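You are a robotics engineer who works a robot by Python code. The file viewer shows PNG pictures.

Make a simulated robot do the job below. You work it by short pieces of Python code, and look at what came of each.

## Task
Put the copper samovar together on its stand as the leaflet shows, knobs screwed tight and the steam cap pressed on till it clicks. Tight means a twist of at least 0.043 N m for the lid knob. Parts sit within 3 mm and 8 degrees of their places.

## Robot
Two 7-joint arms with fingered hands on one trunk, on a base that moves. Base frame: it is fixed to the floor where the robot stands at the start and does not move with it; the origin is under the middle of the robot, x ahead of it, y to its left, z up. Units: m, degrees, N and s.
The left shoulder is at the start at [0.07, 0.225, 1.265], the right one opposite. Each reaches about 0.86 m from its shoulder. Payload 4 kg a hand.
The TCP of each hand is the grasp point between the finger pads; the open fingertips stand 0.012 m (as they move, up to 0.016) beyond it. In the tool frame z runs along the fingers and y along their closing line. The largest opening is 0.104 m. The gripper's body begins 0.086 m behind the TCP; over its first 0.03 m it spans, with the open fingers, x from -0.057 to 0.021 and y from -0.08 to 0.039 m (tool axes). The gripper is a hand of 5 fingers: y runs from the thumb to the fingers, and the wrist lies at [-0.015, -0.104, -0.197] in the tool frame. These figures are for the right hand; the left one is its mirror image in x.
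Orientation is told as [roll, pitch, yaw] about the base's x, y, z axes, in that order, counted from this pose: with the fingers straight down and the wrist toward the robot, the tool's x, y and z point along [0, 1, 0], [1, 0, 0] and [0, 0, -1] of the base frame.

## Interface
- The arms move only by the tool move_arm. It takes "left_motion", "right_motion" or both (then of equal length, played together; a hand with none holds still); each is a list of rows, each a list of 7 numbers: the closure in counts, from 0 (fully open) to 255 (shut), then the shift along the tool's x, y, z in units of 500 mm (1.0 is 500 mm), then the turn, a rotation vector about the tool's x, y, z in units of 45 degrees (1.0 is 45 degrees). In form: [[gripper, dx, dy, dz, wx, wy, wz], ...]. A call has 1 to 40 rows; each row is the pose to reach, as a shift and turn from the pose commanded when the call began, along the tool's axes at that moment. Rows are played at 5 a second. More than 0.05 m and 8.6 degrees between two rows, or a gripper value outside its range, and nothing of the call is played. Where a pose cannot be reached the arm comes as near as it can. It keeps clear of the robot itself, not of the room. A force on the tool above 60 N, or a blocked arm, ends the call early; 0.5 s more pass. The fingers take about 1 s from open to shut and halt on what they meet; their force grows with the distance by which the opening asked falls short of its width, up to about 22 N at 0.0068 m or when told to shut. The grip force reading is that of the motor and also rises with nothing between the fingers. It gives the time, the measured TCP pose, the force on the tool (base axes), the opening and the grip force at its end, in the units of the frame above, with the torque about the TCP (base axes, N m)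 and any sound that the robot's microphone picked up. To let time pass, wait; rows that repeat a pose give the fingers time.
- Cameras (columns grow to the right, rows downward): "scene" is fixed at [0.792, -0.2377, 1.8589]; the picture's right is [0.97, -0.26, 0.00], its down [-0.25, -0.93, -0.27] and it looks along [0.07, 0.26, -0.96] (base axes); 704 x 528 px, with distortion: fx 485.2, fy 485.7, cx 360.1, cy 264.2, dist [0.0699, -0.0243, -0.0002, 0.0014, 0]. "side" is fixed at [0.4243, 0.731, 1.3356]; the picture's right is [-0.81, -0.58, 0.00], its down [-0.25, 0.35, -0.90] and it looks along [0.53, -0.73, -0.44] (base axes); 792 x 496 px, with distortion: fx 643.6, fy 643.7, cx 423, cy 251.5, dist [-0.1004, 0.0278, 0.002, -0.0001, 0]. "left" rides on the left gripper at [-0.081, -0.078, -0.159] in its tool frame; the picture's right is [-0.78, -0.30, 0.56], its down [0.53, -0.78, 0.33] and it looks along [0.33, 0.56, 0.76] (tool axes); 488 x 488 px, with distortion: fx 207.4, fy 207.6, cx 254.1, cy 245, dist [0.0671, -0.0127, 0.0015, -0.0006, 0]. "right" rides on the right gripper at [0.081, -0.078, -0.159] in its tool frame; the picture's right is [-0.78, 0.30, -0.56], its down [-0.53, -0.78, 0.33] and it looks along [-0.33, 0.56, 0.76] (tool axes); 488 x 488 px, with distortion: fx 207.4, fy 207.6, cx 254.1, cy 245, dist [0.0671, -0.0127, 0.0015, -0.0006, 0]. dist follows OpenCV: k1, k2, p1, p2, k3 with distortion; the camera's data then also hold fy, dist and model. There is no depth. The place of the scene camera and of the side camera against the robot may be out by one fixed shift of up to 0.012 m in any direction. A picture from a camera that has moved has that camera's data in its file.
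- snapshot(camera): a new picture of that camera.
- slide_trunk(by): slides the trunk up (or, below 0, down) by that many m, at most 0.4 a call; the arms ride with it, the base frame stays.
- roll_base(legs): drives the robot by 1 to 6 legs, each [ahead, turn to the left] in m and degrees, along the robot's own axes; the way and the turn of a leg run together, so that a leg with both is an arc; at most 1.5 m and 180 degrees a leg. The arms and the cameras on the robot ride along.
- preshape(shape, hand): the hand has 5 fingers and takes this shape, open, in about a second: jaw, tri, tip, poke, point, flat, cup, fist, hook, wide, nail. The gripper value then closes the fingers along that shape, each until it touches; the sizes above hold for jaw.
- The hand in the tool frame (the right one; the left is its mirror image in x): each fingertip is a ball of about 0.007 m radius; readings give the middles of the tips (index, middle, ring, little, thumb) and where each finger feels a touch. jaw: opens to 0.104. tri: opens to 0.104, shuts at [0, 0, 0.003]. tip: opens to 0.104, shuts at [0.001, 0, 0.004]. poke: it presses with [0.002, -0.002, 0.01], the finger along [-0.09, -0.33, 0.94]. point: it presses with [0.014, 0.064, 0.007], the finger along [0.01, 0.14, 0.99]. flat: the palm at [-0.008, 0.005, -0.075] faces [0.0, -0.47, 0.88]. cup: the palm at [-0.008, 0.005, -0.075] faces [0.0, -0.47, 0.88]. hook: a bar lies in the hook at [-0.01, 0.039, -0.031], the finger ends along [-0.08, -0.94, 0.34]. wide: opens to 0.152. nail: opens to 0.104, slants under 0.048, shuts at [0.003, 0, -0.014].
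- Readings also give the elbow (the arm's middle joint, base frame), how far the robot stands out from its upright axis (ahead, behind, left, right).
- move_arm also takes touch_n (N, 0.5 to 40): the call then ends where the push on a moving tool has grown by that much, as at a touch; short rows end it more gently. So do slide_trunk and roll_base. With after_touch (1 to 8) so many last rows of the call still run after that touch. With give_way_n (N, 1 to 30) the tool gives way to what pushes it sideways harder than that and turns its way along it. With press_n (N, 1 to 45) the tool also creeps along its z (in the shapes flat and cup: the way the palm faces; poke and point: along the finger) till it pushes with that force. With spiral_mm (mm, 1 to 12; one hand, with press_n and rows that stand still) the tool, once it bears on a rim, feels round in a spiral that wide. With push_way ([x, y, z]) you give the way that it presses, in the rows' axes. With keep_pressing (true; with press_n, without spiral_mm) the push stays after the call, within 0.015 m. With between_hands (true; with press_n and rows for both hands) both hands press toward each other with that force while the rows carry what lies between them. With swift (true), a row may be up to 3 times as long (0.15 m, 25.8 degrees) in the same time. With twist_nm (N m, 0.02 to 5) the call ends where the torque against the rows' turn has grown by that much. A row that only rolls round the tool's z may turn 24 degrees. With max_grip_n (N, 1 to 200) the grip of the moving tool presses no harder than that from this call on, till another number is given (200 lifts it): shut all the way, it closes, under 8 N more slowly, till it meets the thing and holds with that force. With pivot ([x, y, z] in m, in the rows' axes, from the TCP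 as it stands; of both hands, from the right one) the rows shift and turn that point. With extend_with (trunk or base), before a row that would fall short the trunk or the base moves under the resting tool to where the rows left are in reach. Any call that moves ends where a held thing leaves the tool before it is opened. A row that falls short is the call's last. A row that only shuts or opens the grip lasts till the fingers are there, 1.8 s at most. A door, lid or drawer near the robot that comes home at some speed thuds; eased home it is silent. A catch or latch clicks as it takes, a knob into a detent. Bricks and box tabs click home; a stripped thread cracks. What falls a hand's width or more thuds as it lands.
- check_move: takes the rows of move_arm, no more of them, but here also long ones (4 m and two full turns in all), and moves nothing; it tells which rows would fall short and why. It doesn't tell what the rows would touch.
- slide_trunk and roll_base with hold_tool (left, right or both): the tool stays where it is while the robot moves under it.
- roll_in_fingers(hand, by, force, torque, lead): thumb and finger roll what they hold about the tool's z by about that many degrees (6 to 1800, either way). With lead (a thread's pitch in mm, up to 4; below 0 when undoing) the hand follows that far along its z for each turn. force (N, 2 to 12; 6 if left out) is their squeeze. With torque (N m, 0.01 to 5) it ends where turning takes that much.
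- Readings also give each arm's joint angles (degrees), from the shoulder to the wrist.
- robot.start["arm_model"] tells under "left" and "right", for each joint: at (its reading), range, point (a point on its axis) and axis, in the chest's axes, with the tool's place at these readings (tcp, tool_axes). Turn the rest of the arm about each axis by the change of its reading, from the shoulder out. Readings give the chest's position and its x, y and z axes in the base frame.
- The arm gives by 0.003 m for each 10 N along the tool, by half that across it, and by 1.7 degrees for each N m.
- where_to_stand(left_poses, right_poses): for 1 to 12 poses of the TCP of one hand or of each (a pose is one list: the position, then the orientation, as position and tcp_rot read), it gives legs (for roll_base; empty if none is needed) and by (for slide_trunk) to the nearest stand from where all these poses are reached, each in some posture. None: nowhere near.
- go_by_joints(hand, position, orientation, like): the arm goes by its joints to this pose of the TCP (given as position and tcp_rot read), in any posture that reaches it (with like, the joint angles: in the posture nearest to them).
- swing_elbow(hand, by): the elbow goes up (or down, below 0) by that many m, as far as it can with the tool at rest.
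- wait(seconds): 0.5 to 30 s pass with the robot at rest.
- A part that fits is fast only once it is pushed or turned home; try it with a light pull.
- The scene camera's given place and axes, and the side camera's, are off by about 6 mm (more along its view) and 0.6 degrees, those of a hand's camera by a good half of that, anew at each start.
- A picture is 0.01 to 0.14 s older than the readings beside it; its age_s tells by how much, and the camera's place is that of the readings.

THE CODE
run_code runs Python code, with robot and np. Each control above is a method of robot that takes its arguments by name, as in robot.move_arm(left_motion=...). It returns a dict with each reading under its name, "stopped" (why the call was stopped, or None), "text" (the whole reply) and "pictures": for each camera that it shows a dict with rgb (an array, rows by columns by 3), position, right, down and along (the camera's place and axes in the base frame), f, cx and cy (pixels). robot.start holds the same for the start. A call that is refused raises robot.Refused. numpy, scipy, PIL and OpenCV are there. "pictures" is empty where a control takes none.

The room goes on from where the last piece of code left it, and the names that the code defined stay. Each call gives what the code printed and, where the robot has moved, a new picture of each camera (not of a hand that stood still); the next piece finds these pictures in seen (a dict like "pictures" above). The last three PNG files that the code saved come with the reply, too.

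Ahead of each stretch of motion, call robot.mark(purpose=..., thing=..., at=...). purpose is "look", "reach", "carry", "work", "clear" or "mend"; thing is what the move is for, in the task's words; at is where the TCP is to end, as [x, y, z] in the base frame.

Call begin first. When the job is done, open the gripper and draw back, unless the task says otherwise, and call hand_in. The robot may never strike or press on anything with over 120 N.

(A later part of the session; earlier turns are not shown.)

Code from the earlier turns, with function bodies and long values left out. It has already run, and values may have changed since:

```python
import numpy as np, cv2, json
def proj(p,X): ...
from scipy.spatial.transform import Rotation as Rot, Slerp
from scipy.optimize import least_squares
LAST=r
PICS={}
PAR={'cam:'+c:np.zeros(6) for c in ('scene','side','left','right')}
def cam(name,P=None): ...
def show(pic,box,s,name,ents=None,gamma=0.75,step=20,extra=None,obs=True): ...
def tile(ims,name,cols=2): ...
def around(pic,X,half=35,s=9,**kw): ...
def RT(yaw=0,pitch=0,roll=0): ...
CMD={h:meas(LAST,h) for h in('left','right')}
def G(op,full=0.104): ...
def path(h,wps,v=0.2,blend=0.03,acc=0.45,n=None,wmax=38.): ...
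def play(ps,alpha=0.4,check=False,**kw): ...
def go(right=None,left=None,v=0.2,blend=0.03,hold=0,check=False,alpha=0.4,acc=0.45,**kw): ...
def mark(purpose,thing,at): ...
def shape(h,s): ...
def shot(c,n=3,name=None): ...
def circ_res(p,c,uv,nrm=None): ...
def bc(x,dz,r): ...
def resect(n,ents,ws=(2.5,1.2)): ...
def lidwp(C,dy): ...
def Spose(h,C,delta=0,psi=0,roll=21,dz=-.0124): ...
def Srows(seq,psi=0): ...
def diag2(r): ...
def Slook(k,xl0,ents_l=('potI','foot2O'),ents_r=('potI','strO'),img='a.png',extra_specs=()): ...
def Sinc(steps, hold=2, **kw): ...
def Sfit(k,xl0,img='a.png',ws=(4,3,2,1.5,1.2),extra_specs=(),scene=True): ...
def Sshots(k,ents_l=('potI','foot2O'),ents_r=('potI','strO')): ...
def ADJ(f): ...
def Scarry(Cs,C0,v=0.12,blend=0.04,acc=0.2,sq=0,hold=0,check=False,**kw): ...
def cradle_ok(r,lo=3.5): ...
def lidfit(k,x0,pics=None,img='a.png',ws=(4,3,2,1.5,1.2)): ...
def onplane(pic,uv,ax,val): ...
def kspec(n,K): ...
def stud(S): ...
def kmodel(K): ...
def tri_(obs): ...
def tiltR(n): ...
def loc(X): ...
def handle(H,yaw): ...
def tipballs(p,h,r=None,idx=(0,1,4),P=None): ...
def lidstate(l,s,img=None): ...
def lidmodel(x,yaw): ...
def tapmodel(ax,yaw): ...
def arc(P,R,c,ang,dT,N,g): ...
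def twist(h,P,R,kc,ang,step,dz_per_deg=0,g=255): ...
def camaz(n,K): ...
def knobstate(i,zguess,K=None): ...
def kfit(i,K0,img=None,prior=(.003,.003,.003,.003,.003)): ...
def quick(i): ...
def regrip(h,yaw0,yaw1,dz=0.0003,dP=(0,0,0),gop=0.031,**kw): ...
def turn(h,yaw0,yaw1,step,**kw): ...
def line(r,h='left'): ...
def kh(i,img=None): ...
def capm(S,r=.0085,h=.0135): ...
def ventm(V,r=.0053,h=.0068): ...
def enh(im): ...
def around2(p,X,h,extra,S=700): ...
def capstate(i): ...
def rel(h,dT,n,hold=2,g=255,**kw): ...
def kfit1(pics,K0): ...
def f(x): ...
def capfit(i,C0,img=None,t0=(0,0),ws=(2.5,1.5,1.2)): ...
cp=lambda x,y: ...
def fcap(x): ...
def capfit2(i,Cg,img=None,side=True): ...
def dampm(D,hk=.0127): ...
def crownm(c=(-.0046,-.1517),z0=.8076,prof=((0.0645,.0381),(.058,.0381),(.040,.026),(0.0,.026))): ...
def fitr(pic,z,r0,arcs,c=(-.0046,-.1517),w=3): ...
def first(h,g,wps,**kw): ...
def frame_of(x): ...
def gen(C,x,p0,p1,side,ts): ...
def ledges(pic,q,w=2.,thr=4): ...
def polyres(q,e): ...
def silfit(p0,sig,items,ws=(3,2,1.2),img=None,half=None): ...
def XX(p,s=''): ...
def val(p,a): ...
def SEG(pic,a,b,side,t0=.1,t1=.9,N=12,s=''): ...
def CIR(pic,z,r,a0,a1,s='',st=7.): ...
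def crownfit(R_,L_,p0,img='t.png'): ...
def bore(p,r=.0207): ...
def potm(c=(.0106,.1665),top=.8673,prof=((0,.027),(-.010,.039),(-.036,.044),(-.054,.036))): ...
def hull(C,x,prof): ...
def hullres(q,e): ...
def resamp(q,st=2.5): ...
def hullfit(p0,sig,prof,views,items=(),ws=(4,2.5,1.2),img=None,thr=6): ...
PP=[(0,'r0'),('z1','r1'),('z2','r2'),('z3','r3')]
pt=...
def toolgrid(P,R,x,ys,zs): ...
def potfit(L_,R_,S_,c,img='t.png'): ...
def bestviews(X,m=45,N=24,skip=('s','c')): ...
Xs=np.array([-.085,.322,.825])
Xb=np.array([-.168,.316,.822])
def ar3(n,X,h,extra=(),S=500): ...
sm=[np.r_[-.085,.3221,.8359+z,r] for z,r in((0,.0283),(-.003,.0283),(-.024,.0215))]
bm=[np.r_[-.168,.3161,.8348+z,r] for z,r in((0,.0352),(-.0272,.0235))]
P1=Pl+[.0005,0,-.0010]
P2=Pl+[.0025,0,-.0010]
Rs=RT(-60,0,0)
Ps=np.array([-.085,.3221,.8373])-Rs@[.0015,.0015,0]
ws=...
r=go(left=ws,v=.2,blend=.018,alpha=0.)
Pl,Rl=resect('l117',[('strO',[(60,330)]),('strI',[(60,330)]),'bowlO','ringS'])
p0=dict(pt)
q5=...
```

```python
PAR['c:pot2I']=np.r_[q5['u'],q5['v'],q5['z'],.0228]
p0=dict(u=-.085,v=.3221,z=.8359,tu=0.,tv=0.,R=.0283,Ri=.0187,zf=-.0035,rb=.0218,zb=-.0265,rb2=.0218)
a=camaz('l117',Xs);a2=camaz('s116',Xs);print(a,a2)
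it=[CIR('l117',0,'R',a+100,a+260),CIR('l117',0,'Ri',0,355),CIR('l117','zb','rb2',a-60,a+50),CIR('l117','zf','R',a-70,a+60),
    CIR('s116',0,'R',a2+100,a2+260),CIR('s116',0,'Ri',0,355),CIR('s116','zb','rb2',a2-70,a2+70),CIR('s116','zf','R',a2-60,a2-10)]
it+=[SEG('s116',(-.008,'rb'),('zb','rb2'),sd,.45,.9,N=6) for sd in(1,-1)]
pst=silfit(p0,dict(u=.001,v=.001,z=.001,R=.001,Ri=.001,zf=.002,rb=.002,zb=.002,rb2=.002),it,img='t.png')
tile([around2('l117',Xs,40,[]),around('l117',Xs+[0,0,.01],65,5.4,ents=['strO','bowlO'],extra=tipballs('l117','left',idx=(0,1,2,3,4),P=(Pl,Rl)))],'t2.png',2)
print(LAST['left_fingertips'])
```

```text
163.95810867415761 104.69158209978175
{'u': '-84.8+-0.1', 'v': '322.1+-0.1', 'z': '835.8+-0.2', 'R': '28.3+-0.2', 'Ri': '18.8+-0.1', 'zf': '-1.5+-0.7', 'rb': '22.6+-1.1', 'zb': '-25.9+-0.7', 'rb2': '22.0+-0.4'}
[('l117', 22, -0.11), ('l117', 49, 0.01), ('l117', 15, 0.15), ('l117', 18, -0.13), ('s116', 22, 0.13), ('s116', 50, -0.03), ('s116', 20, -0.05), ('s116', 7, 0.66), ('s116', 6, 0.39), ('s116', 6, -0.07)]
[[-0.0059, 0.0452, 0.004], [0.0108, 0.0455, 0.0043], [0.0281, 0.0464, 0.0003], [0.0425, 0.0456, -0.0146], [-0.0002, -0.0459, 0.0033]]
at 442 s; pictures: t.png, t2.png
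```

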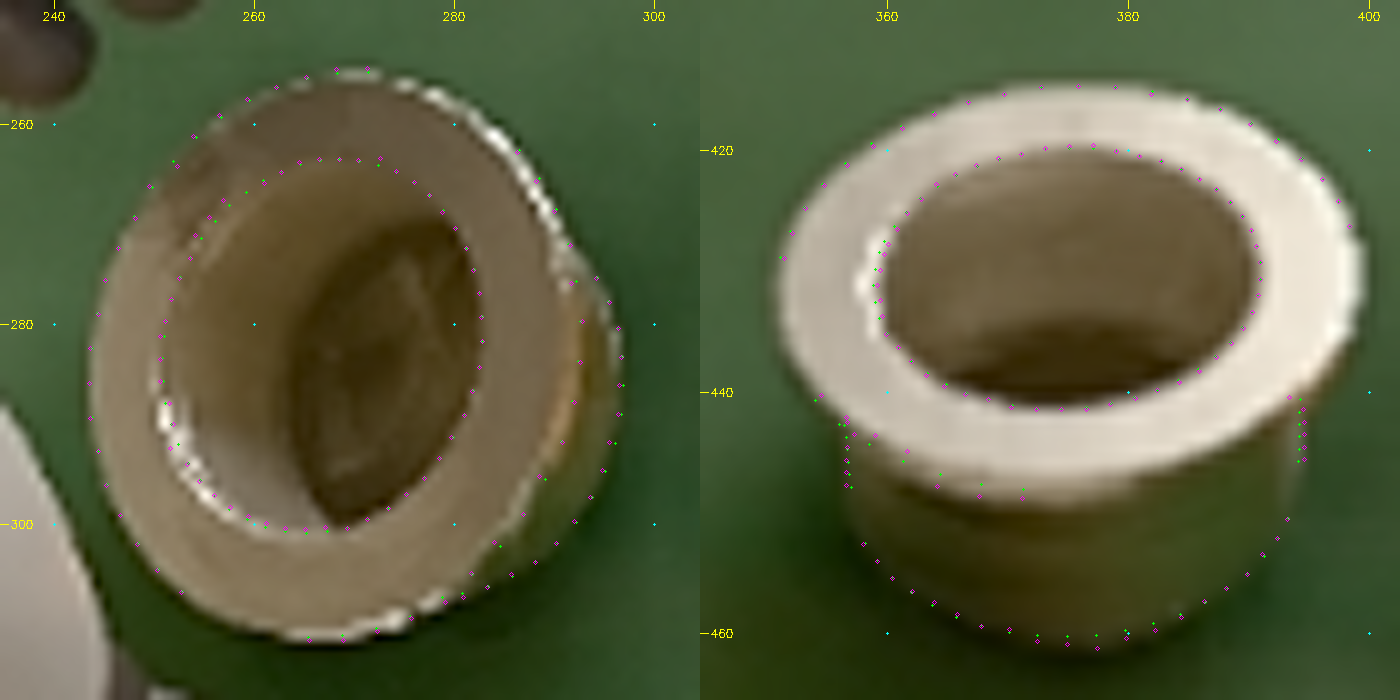

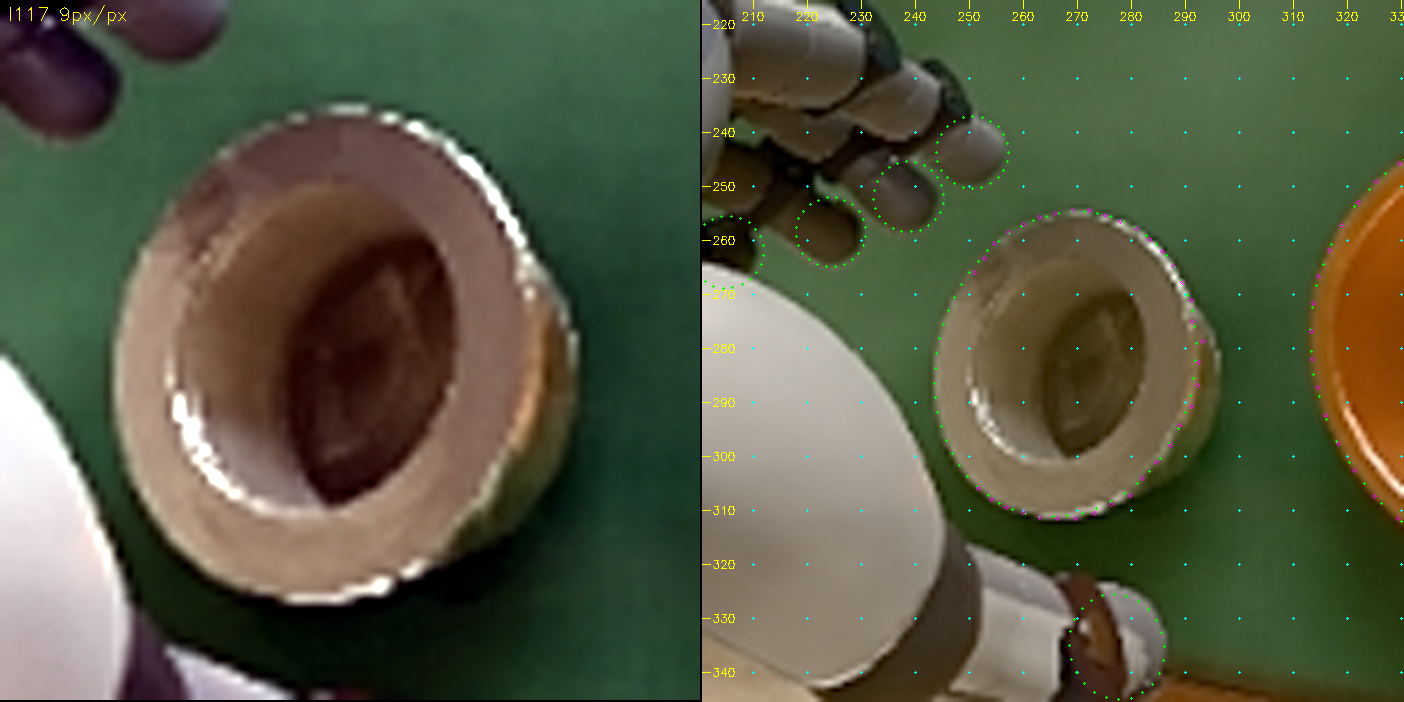

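```python
CMD['left']=(Pl,Rl)
Ps=np.array([-.0848,.3221,.8376])-Rs@[.0015,.001,0]
ps=path('left',[(Ps+[0,0,.006],Rs,G(.070)),(Ps,Rs,G(.066))],v=.06,blend=.004)
ps+=[(Ps,Rs,G(.046))]
r=play({'left':ps},0.0,max_grip_n=11)
print(r['left_fingertips'],r.get('left_touch'))
shot('left',3,'l118');shot('side',3,'s118')
Pl,Rl=resect('l118',['bowlO','ringS',('ringB',[(100,200)])])
def strfit(L_,c,others=(),img='t.png',sig=None):
    p0=dict(pst);p0.update(u=c[0],v=c[1],z=c[2],zf=-.0025);a=camaz(L_,c)
    it=[CIR(L_,0,'R',a-170,a-130),CIR(L_,0,'Ri',a-200,a+60),CIR(L_,'zb','rb2',a-50,a+20),CIR(L_,'zf','R',a-70,a+20)]+list(others)
    return silfit(p0,sig or dict(u=.003,v=.003,z=.002,tu=.05,tv=.05),it,img=img)
s1=strfit('l118',[-.0848,.3221,.8358]);print(Rl.T@(XX(s1)[:3]-Pl)*1e3)
```

```text
left miss mm [ 0.8 -0.3  0.8] deg [-0.19  0.12 -0.4 ]
t 444.5 stopped: None
   left_touch: [[-0.004, 0.0218, 0.0011], [0.0098, 0.0223, 0.0029], [0.0244, 0.0218, -0.0039], -, [0.0007, -0.022, -0.0029]]
   left joints allow a turn about the tool's z of: [150.0, -10.0]
left P [-85.8 321.9 838.4] ypr [-60.4  -0.1  -0.2] F [-0.2 -0.2  0.7] M [0.   0.01 0.  ] open 0.04 grip 2.8 jaw q [56.9, 64.1, -88.8, 94.3, 102.4, -32.7, -47.8]
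[[-0.0065, 0.025, 0.0036], [0.0105, 0.0283, 0.0043], [0.0275, 0.0262, -0.0006], [0.0432, 0.0257, -0.0117], [-0.0012, -0.026, 0.002]] [[-0.004, 0.0218, 0.0011], [0.0098, 0.0223, 0.0029], [0.0244, 0.0218, -0.0039], None, [0.0007, -0.022, -0.0029]]
l118 tool [-86.7 321.  837.5] [-60.39   0.16  -0.06] corr [-0.7  0.4 -0.1]
{'u': '-84.6+-1.0', 'v': '321.7+-0.3', 'z': '835.6+-1.6', 'tu': '-5.7+-1.6', 'tv': '-3.7+-2.4'}
[('l118', 33, -0.0), ('l118', 2, 0.3), ('l118', 11, 0.04)]
[2.2043 0.3816 1.938 ]
at 444 s; pictures: scene, left, side, t.png
```

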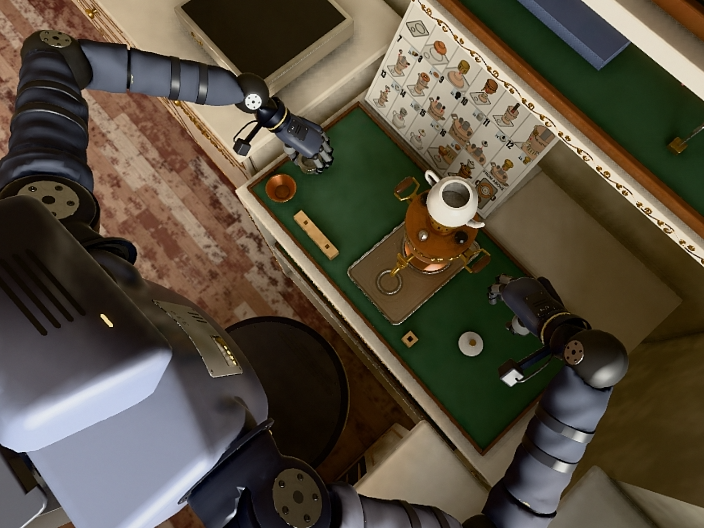

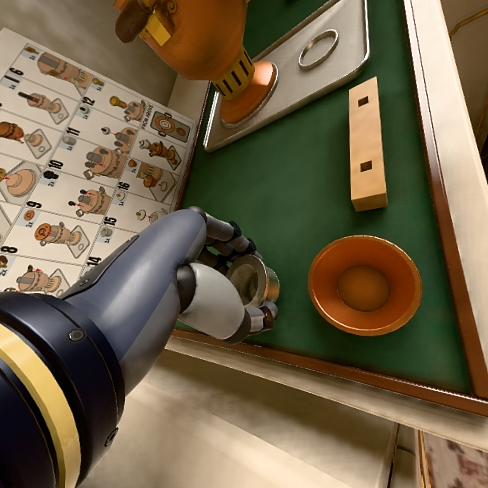

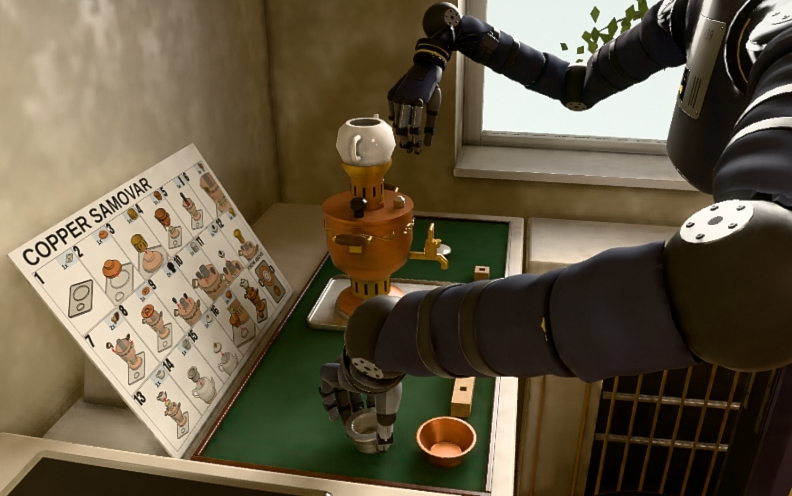

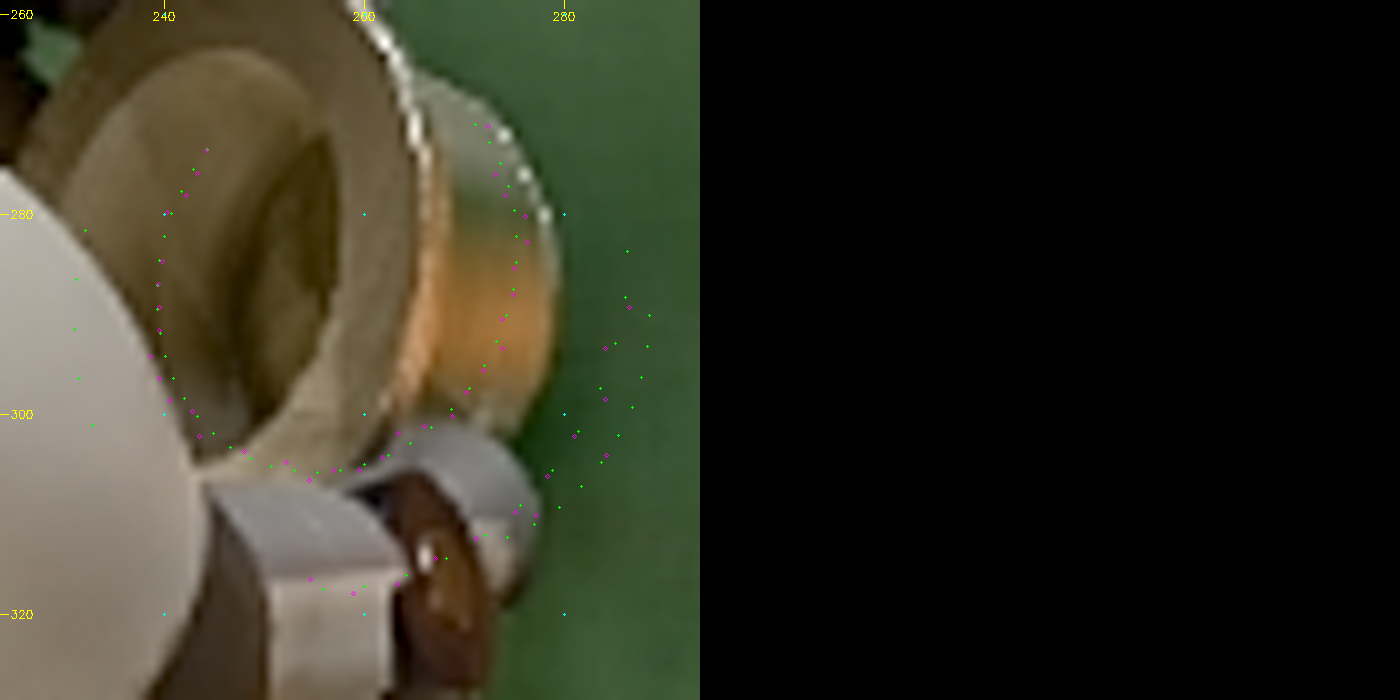

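```python
c=Pl+Rl@[.008,0,-.004]
def strm(x): return [bc(x,0,.0283),bc(x,0,.0188),bc(x,-.026,.022)]
tile([around('l118',c,50,7,extra=tipballs('l118','left',idx=(0,1,2,3,4),P=(Pl,Rl))),around2('l118',c,50,[]),around2('s118',c,40,[]),around('s118',c,40,8.7,extra=strm(XX(pst)),gamma=.5)],'t.png',2)
```

```text
at 444 s; pictures: t.png
```

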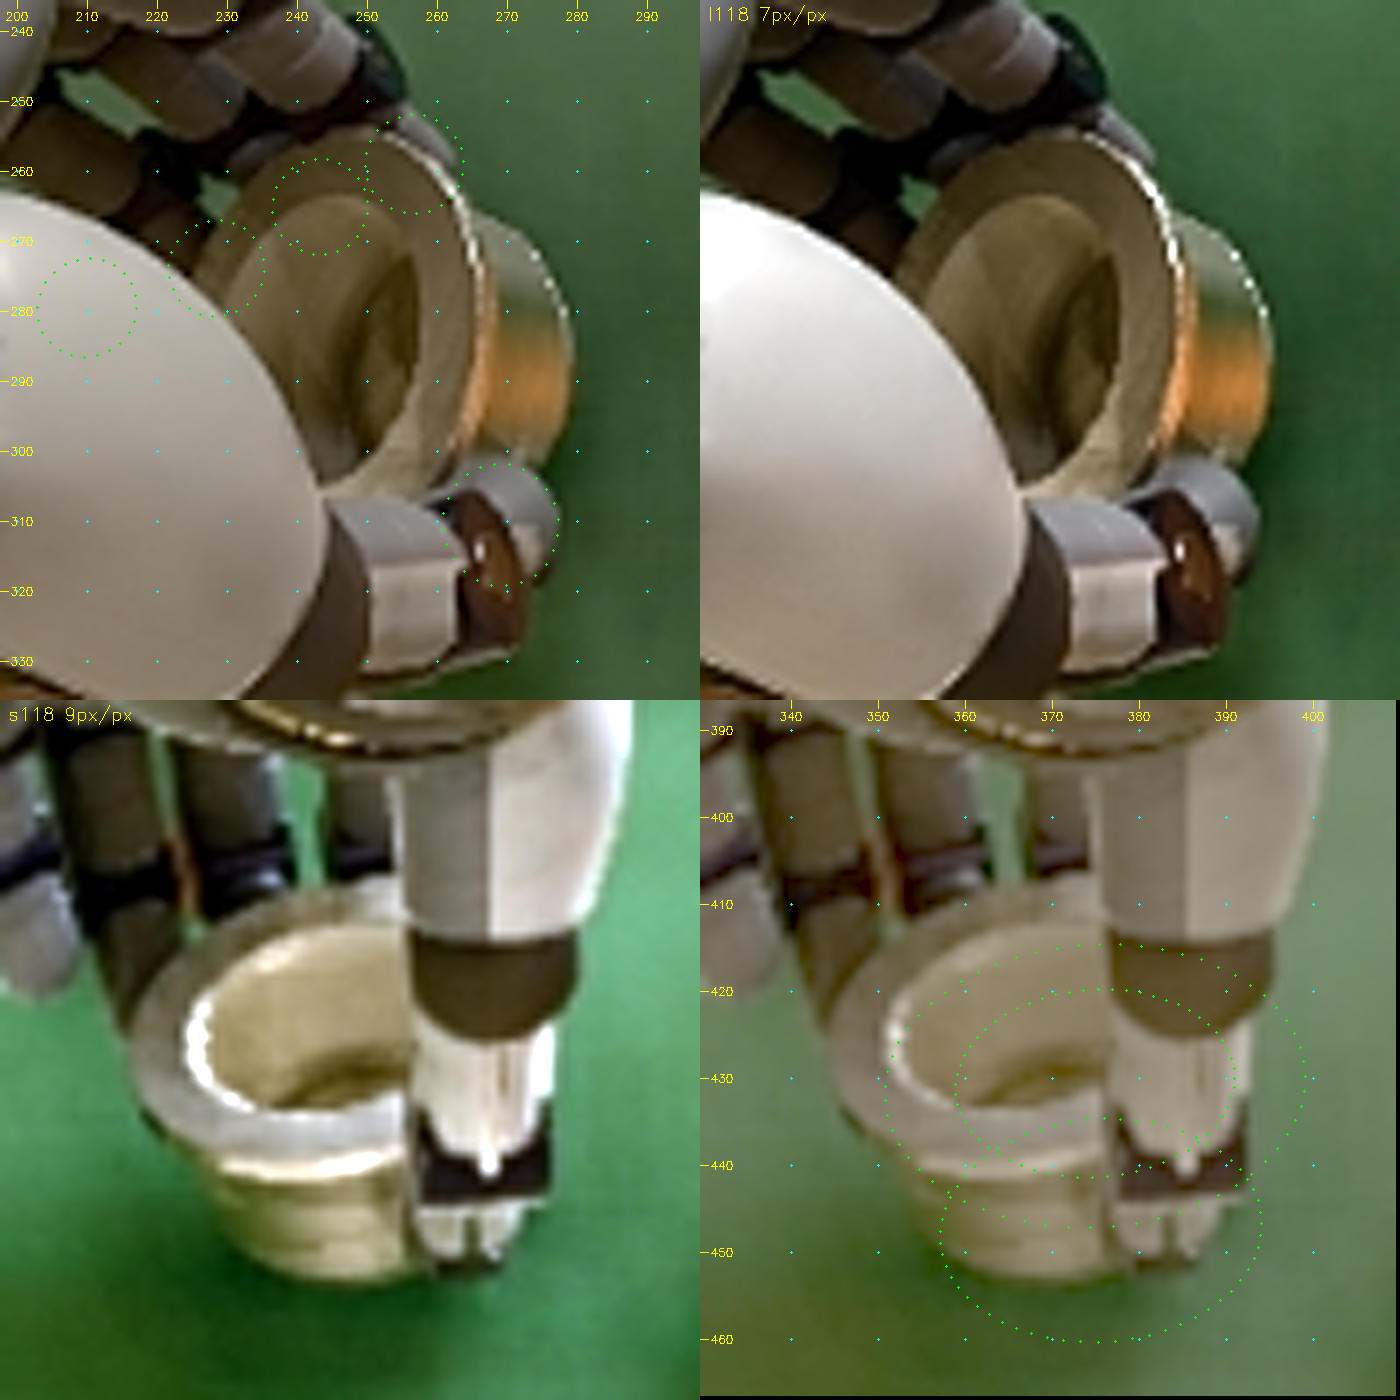

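```python
pst.update(zf=-.0028)
pts={'l118':[(246,263.3),(257.5,283),(252,300),(232,275),(236,267.5),(254,268)],'s118':[(351.8,426),(368,433.3),(358,432),(368,412.5),(357,416.5),(374,433)]}
ptsO={'l118':[(247,253.8),(266,283),(262,299),(228,268),(258,257.5)],'s118':[(344.2,427),(366,439.5),(368,407.5),(352,414),(350,436.5)]}
def f(x):
    o=[circ_res(cam(n),bc(x,0,.0188),np.array(q,float)) for n,q in pts.items()]+[circ_res(cam(n),bc(x,0,.0283),np.array(q,float)) for n,q in ptsO.items()]
    return np.concatenate(o+[x[3:]*2])
s=least_squares(f,np.r_[c,0,0],x_scale=[.001]*3+[.02]*2);print(s.x[:3]*1e3,np.degrees(s.x[3:]),s.fun.round(1))
p0=dict(pst);p0.update(u=s.x[0],v=s.x[1],z=s.x[2],tu=s.x[3],tv=s.x[4])
a=camaz('l118',c);print(a)
it=[CIR('l118',0,'R',a+95,a+190),CIR('l118',0,'Ri',a-60,a+200),CIR('l118','zb','rb2',a,a+70),CIR('l118','zf','R',a-20,a+70),CIR('s118',0,'R',-80,110),CIR('s118',0,'Ri',-80,110),CIR('s118','zb','rb2',40,110)]
s1=silfit(p0,dict(u=.003,v=.003,z=.003,tu=.1,tv=.1),it,img='t.png',ws=(2,1.2));print(Rl.T@(XX(s1)[:3]-Pl)*1e3, Rl.T@frame_of(XX(s1))[2])
```

```text
[-77.1706 323.4044 847.4269] [8.6369 1.9477] [-0.3  0.2 -0.7  0.4 -0.6  0.  -0.3  0.2  0.7  0.3 -0.3 -1.2  0.1  0.3  0.4 -0.1 -0.   0.1 -0.   0.4  0.1  0.1  0.3  0.1]
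168.08915144117915
{'u': '-77.4+-0.2', 'v': '323.5+-0.2', 'z': '847.8+-0.3', 'tu': '8.7+-0.4', 'tv': '1.6+-0.4'}
[('l118', 10, 0.21), ('l118', 34, -0.11), ('l118', 10, -0.05), ('l118', 12, 0.37), ('s118', 26, -0.08), ('s118', 27, 0.09), ('s118', 10, -0.11)]
[  9.3751   2.4019 -10.2925] [ 0.1436  0.0477 -0.9885]
at 444 s; pictures: t.png
```

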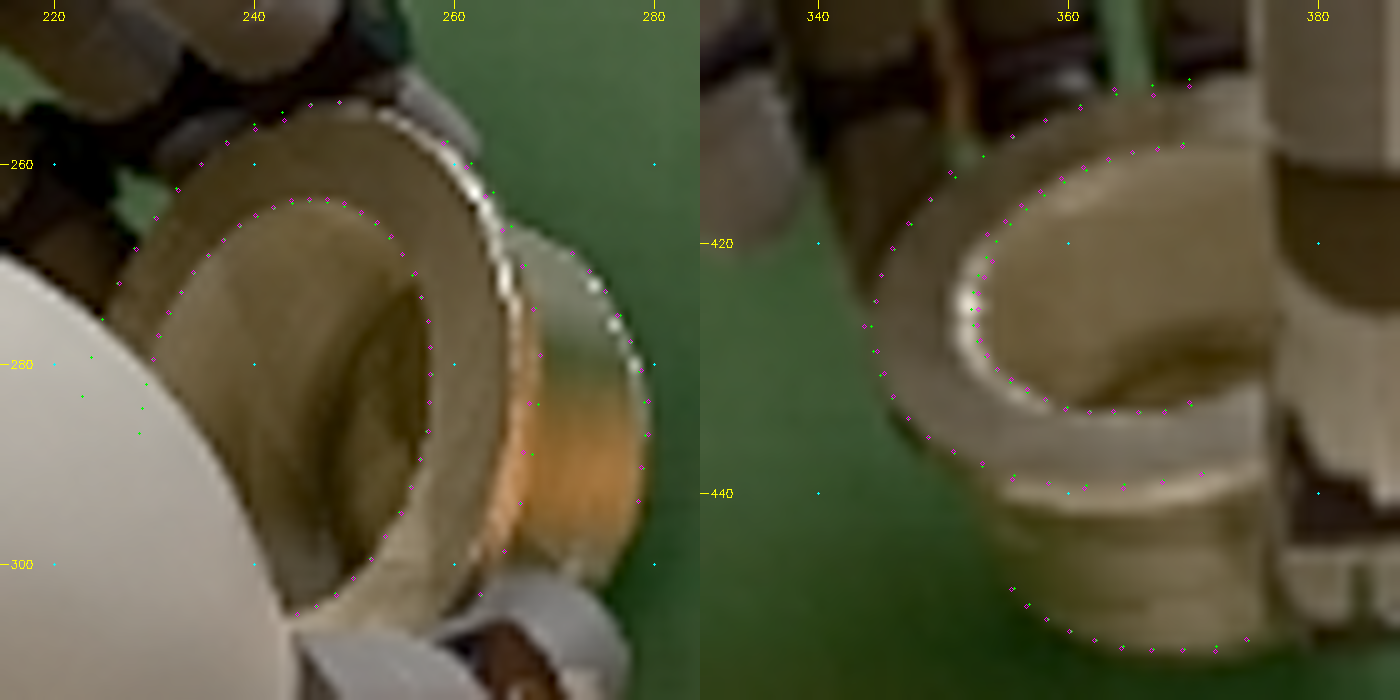

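```python
CMD['left']=(Pl,Rl)
mark('mend','strainer',Pl+[0.003,0,.018])
ps=[(Pl-[0,0,z],Rl,G(o)) for z,o in((.003,.046),(.006,.046),(.007,.050),(.006,.056),(.004,.064),(.003,.074))]
ps+=[(Pl+[.002,0,z],Rl,G(o)) for z,o in((.002,.082),(.010,.09),(.018,.098))]
r=play({'left':ps},0.0)
shape('left','tri')
shot('left',3,'l119');shot('side',3,'s119')
Pl,Rl=resect('l119',['bowlO','ringS',('ringB',[(100,200)])])
c=np.array([-.081,.323,.8358])
tile([around('l119',c,50,7,extra=strm(np.r_[c,0,0])),around('s119',c,40,8.7,extra=strm(np.r_[c,0,0]))],'t.png',2)
```

```text
left miss mm [ 1.6 -0.1  0.4] deg [-0.25 -0.09 -0.01]
t 447.9 stopped: None
   left joints allow a turn about the tool's z of: [150.0, -10.0]
left P [-83.2 320.9 855.9] ypr [-60.4  -0.1  -0.1] F [ 0.2  0.1 -0.2] M [-0.01 -0.    0.02] open 0.0964 grip 0.0 jaw q [60.9, 65.3, -90.9, 96.3, 102.6, -33.9, -46.0]
left tri 0.101 [[-0.008, 0.0578, 0.0035], [0.009, 0.0589, 0.0034], [0.0251, -0.0081, -0.0497], [0.0372, -0.0085, -0.0565], [-0.001, -0.0592, 0.0014]]
l119 tool [-84.  320.6 854.7] [-60.5    0.22  -0.19] corr [ 0.2 -0.2 -0.4]
at 449 s; pictures: scene, left, side, t.png
```

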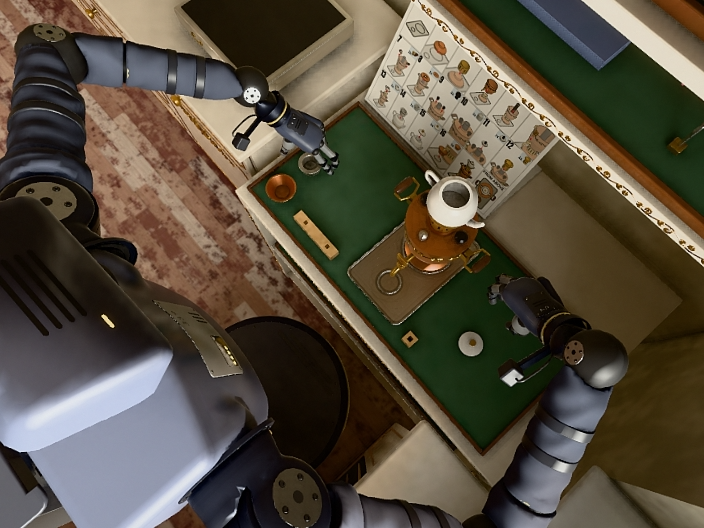

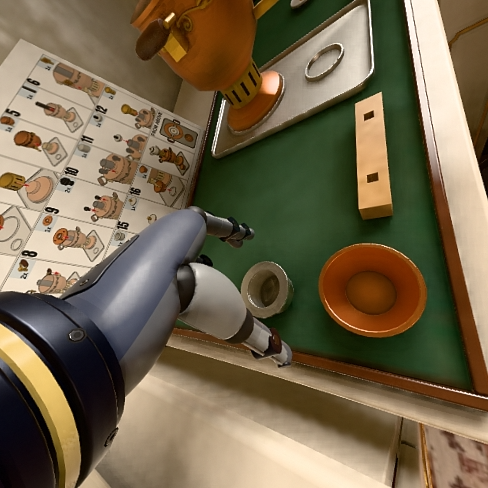

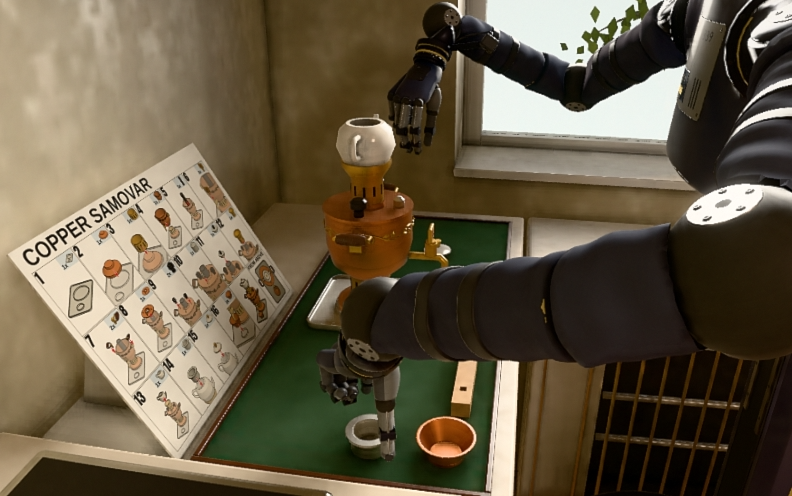

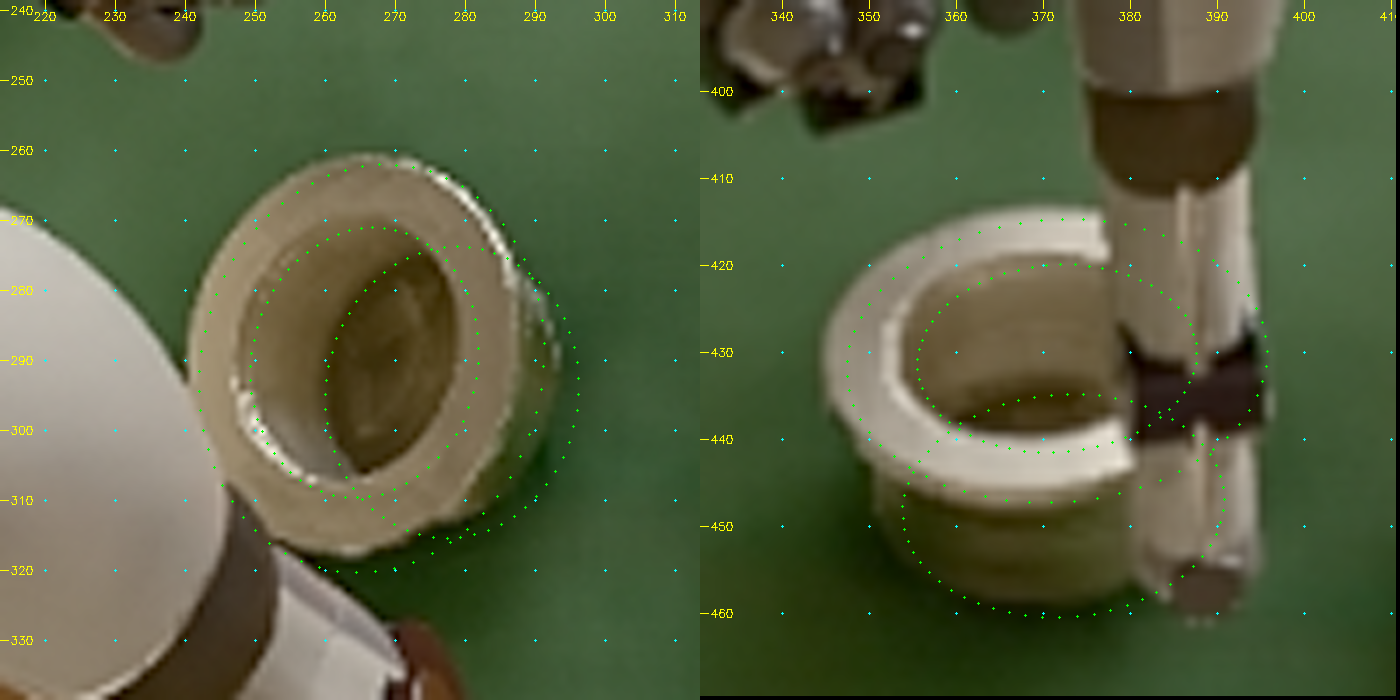

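```python
def strfit2(L_,S_,c,img='t.png',sig=None,tilt=(0,0),ws=(3,2,1.2)):
    p0=dict(pst);p0.update(u=c[0],v=c[1],z=c[2],tu=tilt[0],tv=tilt[1]);a=camaz(L_,c)
    it=[CIR(L_,0,'R',a+95,a+190),CIR(L_,0,'Ri',a-60,a+200),CIR(L_,'zb','rb2',a,a+70),CIR(L_,'zf','R',a-20,a+70)]
    if S_: it+=[CIR(S_,0,'R',-80,100),CIR(S_,0,'Ri',-80,100),CIR(S_,'zb','rb2',40,100)]
    return silfit(p0,sig or dict(u=.003,v=.003,z=.003,tu=.1,tv=.1),it,img=img,ws=ws)
s2=strfit2('l119','s119',[-.078,.320,.8358])
CMD['left']=(Pl,Rl)
Ps=np.array([s2['u'],s2['v'],.8384])-Rs@[.0,.0005,0]
mark('reach','strainer',Ps)
r=go(left=[(Ps+[0,0,.006],Rs,G(.070)),(Ps,Rs,G(.063))],v=.05,blend=.004,alpha=0.,max_grip_n=4)
shot('left',3,'l120');shot('side',3,'s120')
Pl,Rl=resect('l120',['bowlO','ringS',('ringB',[(100,200)])])
s3=strfit2('l120','s120',XX(s2)[:3],img=None)
print(Rl.T@(XX(s3)[:3]-Pl)*1e3,LAST['left_fingertips'])
c=XX(s3)[:3]
tile([around('l120',c,50,7,extra=strm(XX(s3))[:2]+tipballs('l120','left',P=(Pl,Rl))),around('s120',c,40,8.7,extra=strm(XX(s3))[:2]+tipballs('s120','left',P=(Pl,Rl)))],'t2.png',2)
```

```text
{'u': '-77.5+-0.2', 'v': '321.0+-0.2', 'z': '835.7+-0.3', 'tu': '0.5+-0.6', 'tv': '-0.2+-0.5'}
[('l119', 13, 0.22), ('l119', 37, -0.04), ('l119', 10, -0.05), ('l119', 11, 0.47), ('s119', 25, -0.13), ('s119', 25, -0.16), ('s119', 8, 0.13)]
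left miss mm [0.5 0.5 2.7] deg [-0.19  0.12  0.1 ]
t 449.9 stopped: None
   left joints allow a turn about the tool's z of: [150.0, -10.0]
left P [-77.3 322.  841.1] ypr [-59.9  -0.1  -0.2] F [ 1.  -1.1  0.2] M [ 0.   -0.04  0.01] open 0.0647 grip 0.4 tri q [59.3, 63.4, -90.5, 93.2, 103.6, -32.9, -47.7]
l120 tool [-78.  321.4 840.8] [-59.85   0.16  -0.1 ] corr [-0.4  0.2 -0.5]
{'u': '-77.3+-0.2', 'v': '321.2+-0.2', 'z': '836.0+-0.3', 'tu': '0.4+-0.5', 'tv': '-0.2+-0.4'}
[('l120', 13, -0.04), ('l120', 36, -0.09), ('l120', 10, 0.1), ('l120', 11, 0.4), ('s120', 25, 0.1), ('s120', 25, -0.04), ('s120', 8, 0.06)]
[0.5767 0.5412 4.7285] [[-0.0094, 0.0392, 0.004], [0.0087, 0.0387, 0.0043], [0.0254, -0.0066, -0.0548], [0.0355, -0.0084, -0.0615], [-0.0004, -0.0407, 0.0021]]
at 450 s; pictures: scene, left, side, t.png, t2.png
```

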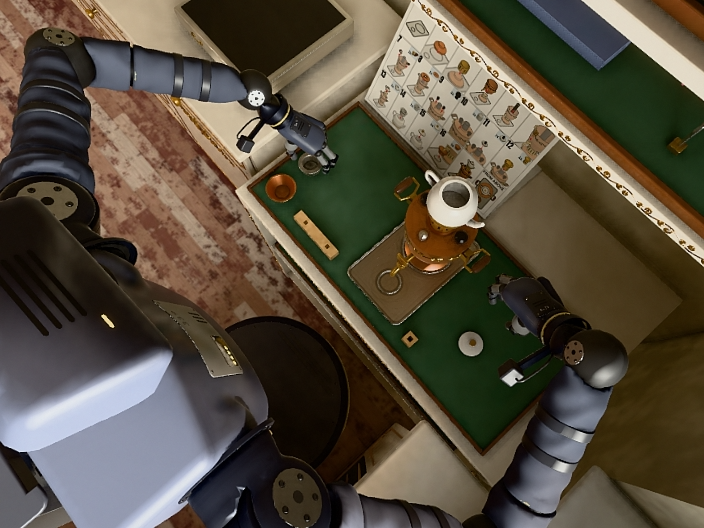

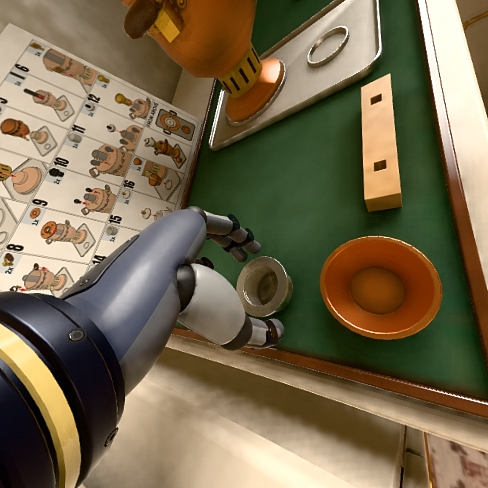

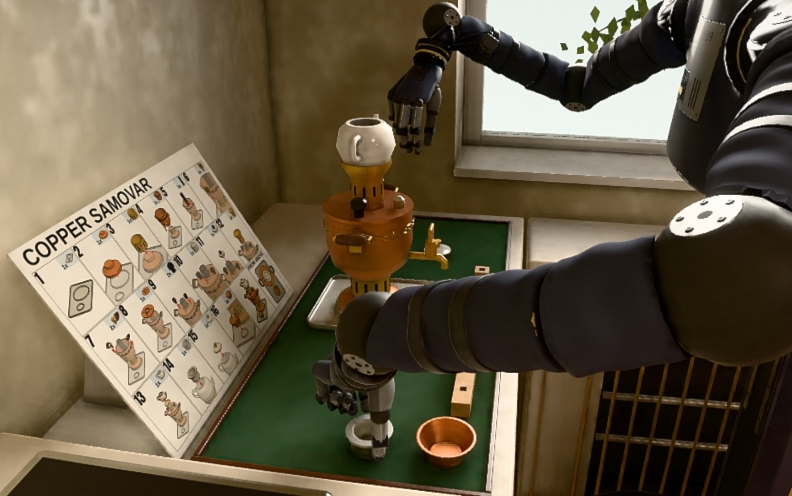

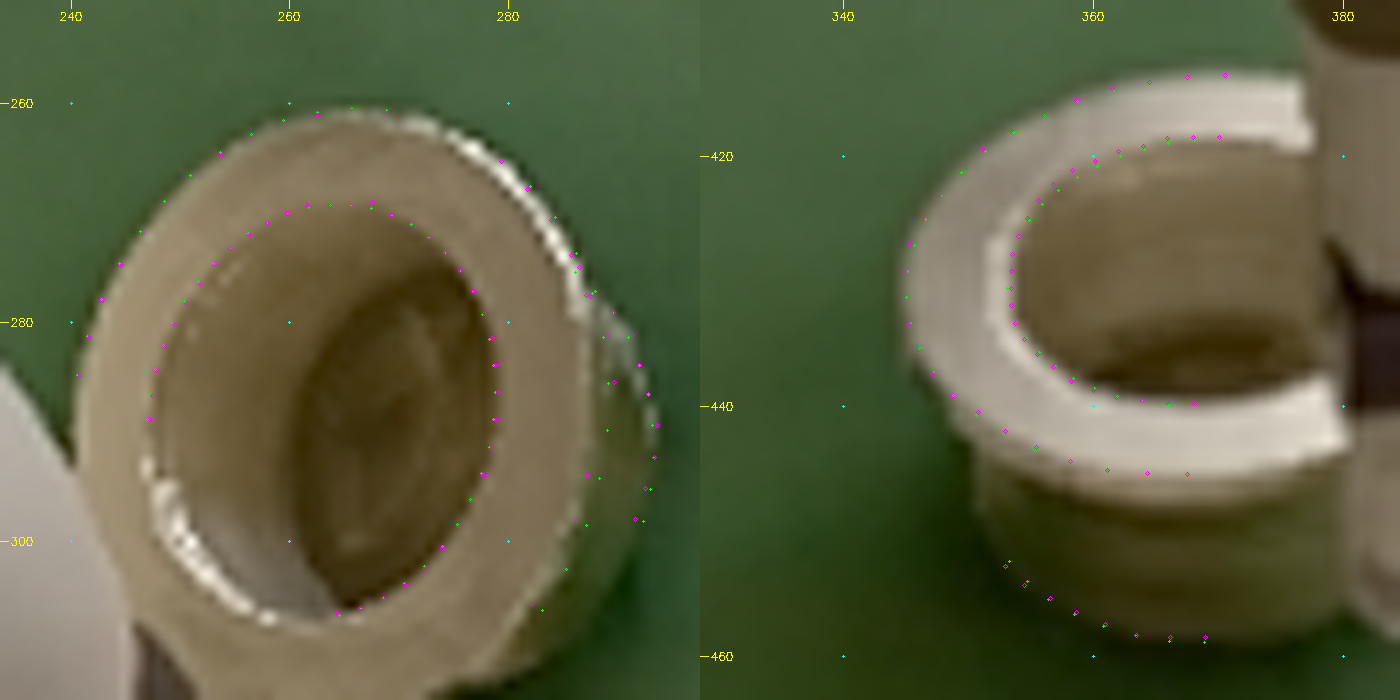

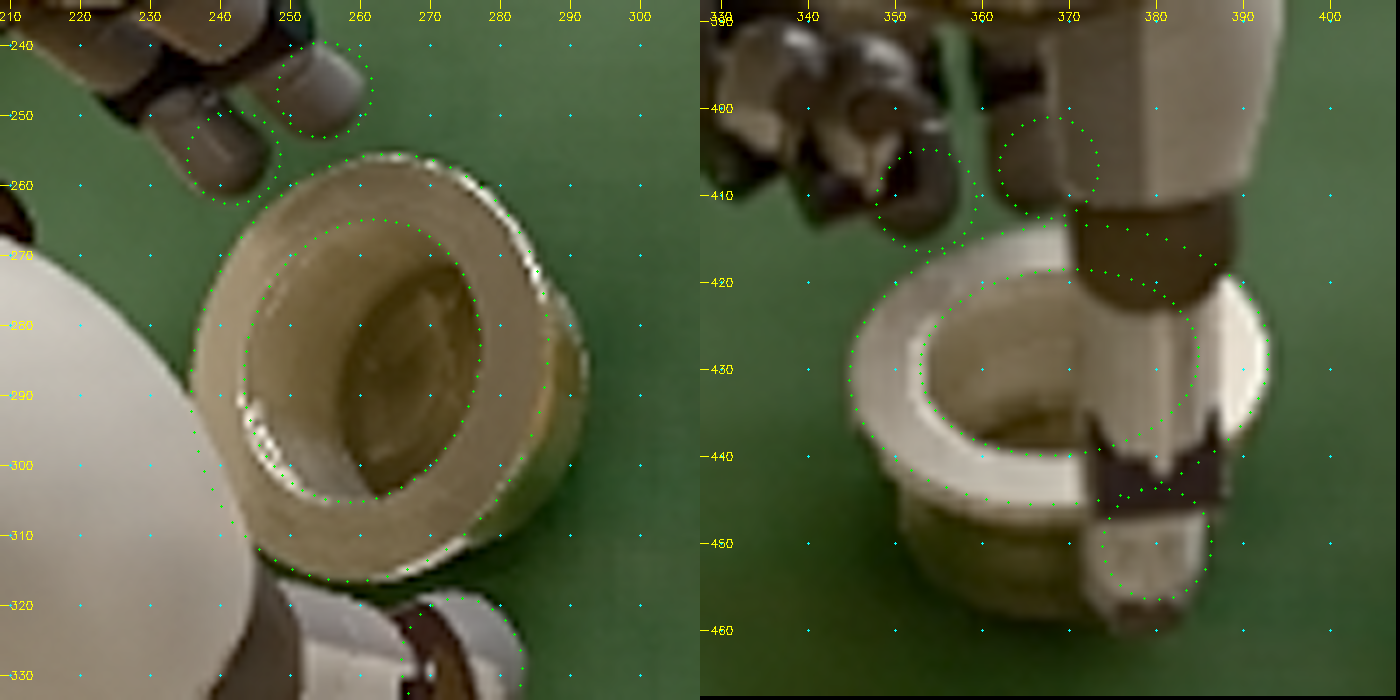

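```python
CMD['left']=(Pl,Rl)
P1=Pl+Rl@[.0004,0,.0022]
r=play({'left':[(Pl+(P1-Pl)*.6,Rl,G(.060)),(P1,Rl,G(.060))]},0.)
shot('left',3,'l121');shot('side',3,'s121')
Pl,Rl=resect('l121',['bowlO','ringS',('ringB',[(100,200)])])
s3=strfit2('l121','s121',XX(s3)[:3],img=None,sig=dict(u=.003,v=.003,z=.0003,tu=.005,tv=.005))
print(Rl.T@(XX(s3)[:3]-Pl)*1e3,LAST['left_fingertips'])
```

```text
left miss mm [ 1.5 -0.1  1.2] deg [-0.28 -0.04 -0.05]
t 450.8 stopped: None
   left joints allow a turn about the tool's z of: [150.0, -10.0]
left P [-76.2 321.5 839.8] ypr [-59.9  -0.1  -0.2] F [-0.9 -0.1 -0.4] M [-0.02  0.01 -0.01] open 0.0599 grip 0.1 tri q [59.0, 63.2, -90.4, 92.9, 103.7, -32.8, -48.0]
l121 tool [-77.6 321.5 839.3] [-59.94  -0.16  -0.3 ] corr [-1.2  0.2  0.2]
{'u': '-77.0+-0.2', 'v': '321.0+-0.2', 'z': '836.0+-0.2', 'tu': '0.1+-0.3', 'tv': '0.0+-0.3'}
[('l121', 13, -0.07), ('l121', 37, -0.1), ('l121', 10, 0.1), ('l121', 12, 0.53), ('s121', 25, 0.28), ('s121', 25, -0.01), ('s121', 8, -0.1)]
[0.3511 0.744  3.2448] [[-0.0091, 0.037, 0.004], [0.0088, 0.0374, 0.004], [0.0254, -0.0066, -0.0548], [0.0366, -0.0079, -0.062], [-0.0001, -0.0378, 0.0028]]
at 451 s; pictures: scene, left, side
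```

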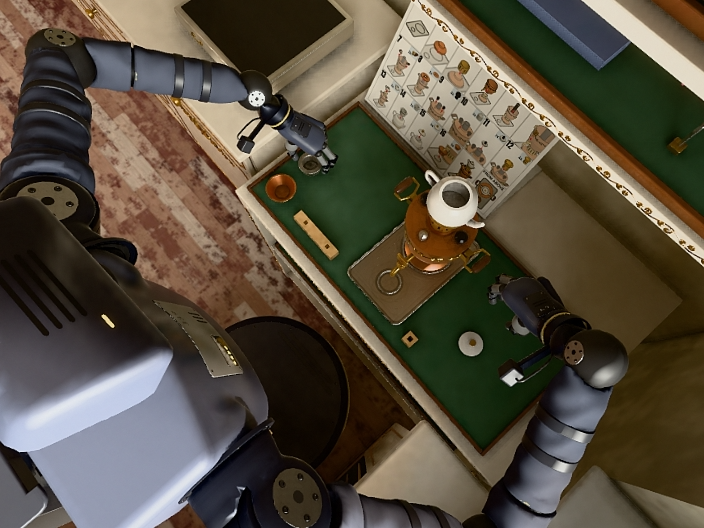

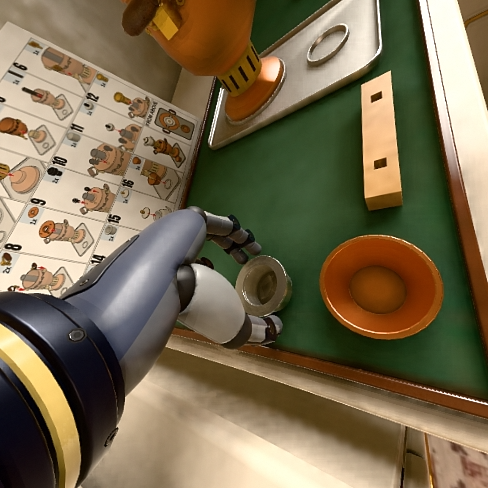

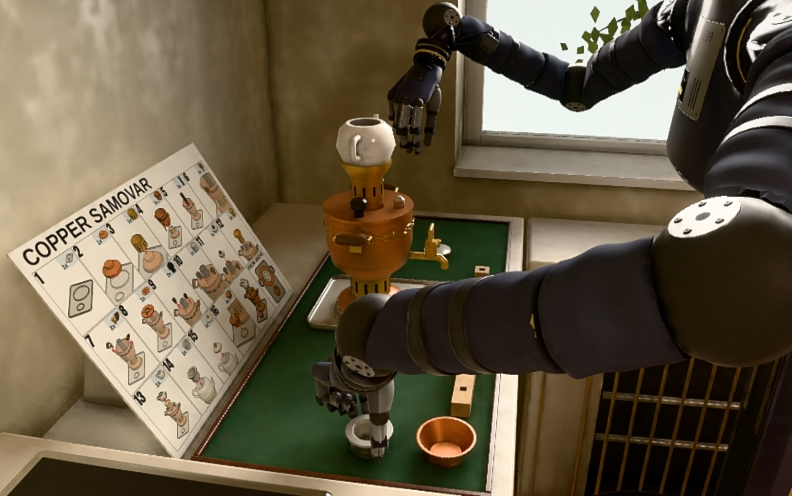

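```python
CMD['left']=(Pl,Rl)
P1=Pl+Rl@[.0002,.0003,.0008];R1=Rl@Rot.from_rotvec([np.radians(-.7),0,0]).as_matrix()
r=play({'left':[(P1,R1,G(.060)),(P1,R1,G(.060)),(P1,R1,255)]},0.,max_grip_n=4)
print(r['left_fingertips'],r.get('left_touch'))
shot('left',3,'l122');shot('side',3,'s122')
Pl,Rl=resect('l122',['bowlO','ringS',('ringB',[(100,200)])])
s4=strfit2('l122','s122',XX(s3)[:3])
print(Rl.T@(XX(s4)[:3]-Pl)*1e3)
```

```text
left miss mm [ 2.5  0.3 -2.7] deg [ 0.16 -0.36  0.44]
t 452.1 stopped: None
   left_mean force: [-0.17, -0.31, 0.06]
   left_touch: [[-0.0062, 0.0275, 0.004], [0.0085, 0.0258, 0.0038], -, -, [0.0014, -0.0281, 0.0035]]
   right_mean force: [-0.45, 0.01, -0.04]
   left joints allow a turn about the tool's z of: [150.0, -10.0]
left P [-74.8 321.6 835.8] ypr [-59.5  -0.9   0.1] F [-0.3 -0.2  0.1] M [ 0.03 -0.03  0.02] open 0.0498 grip 4.0 tri q [58.3, 63.3, -90.1, 92.8, 104.3, -31.7, -48.7]
[[-0.0094, 0.0331, 0.0043], [0.0087, 0.0319, 0.0042], [0.0251, -0.0072, -0.0565], [0.0359, -0.0079, -0.0633], [-0.0003, -0.0343, 0.0031]] [[-0.0062, 0.0275, 0.004], [0.0085, 0.0258, 0.0038], None, None, [0.0014, -0.0281, 0.0035]]
l122 tool [-76.6 321.3 836.9] [-59.48  -0.58   0.22] corr [-0.7  0.5  0.3]
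{'u': '-76.0+-0.2', 'v': '320.2+-0.2', 'z': '835.3+-0.3', 'tu': '0.6+-0.5', 'tv': '-0.4+-0.5'}
[('l122', 13, 0.02), ('l122', 36, -0.09), ('l122', 10, 0.09), ('l122', 12, 0.36), ('s122', 25, 0.38), ('s122', 25, -0.24), ('s122', 8, -0.03)]
[-0.0495  1.2103  1.5697]
at 452 s; pictures: scene, left, side, t.png
```

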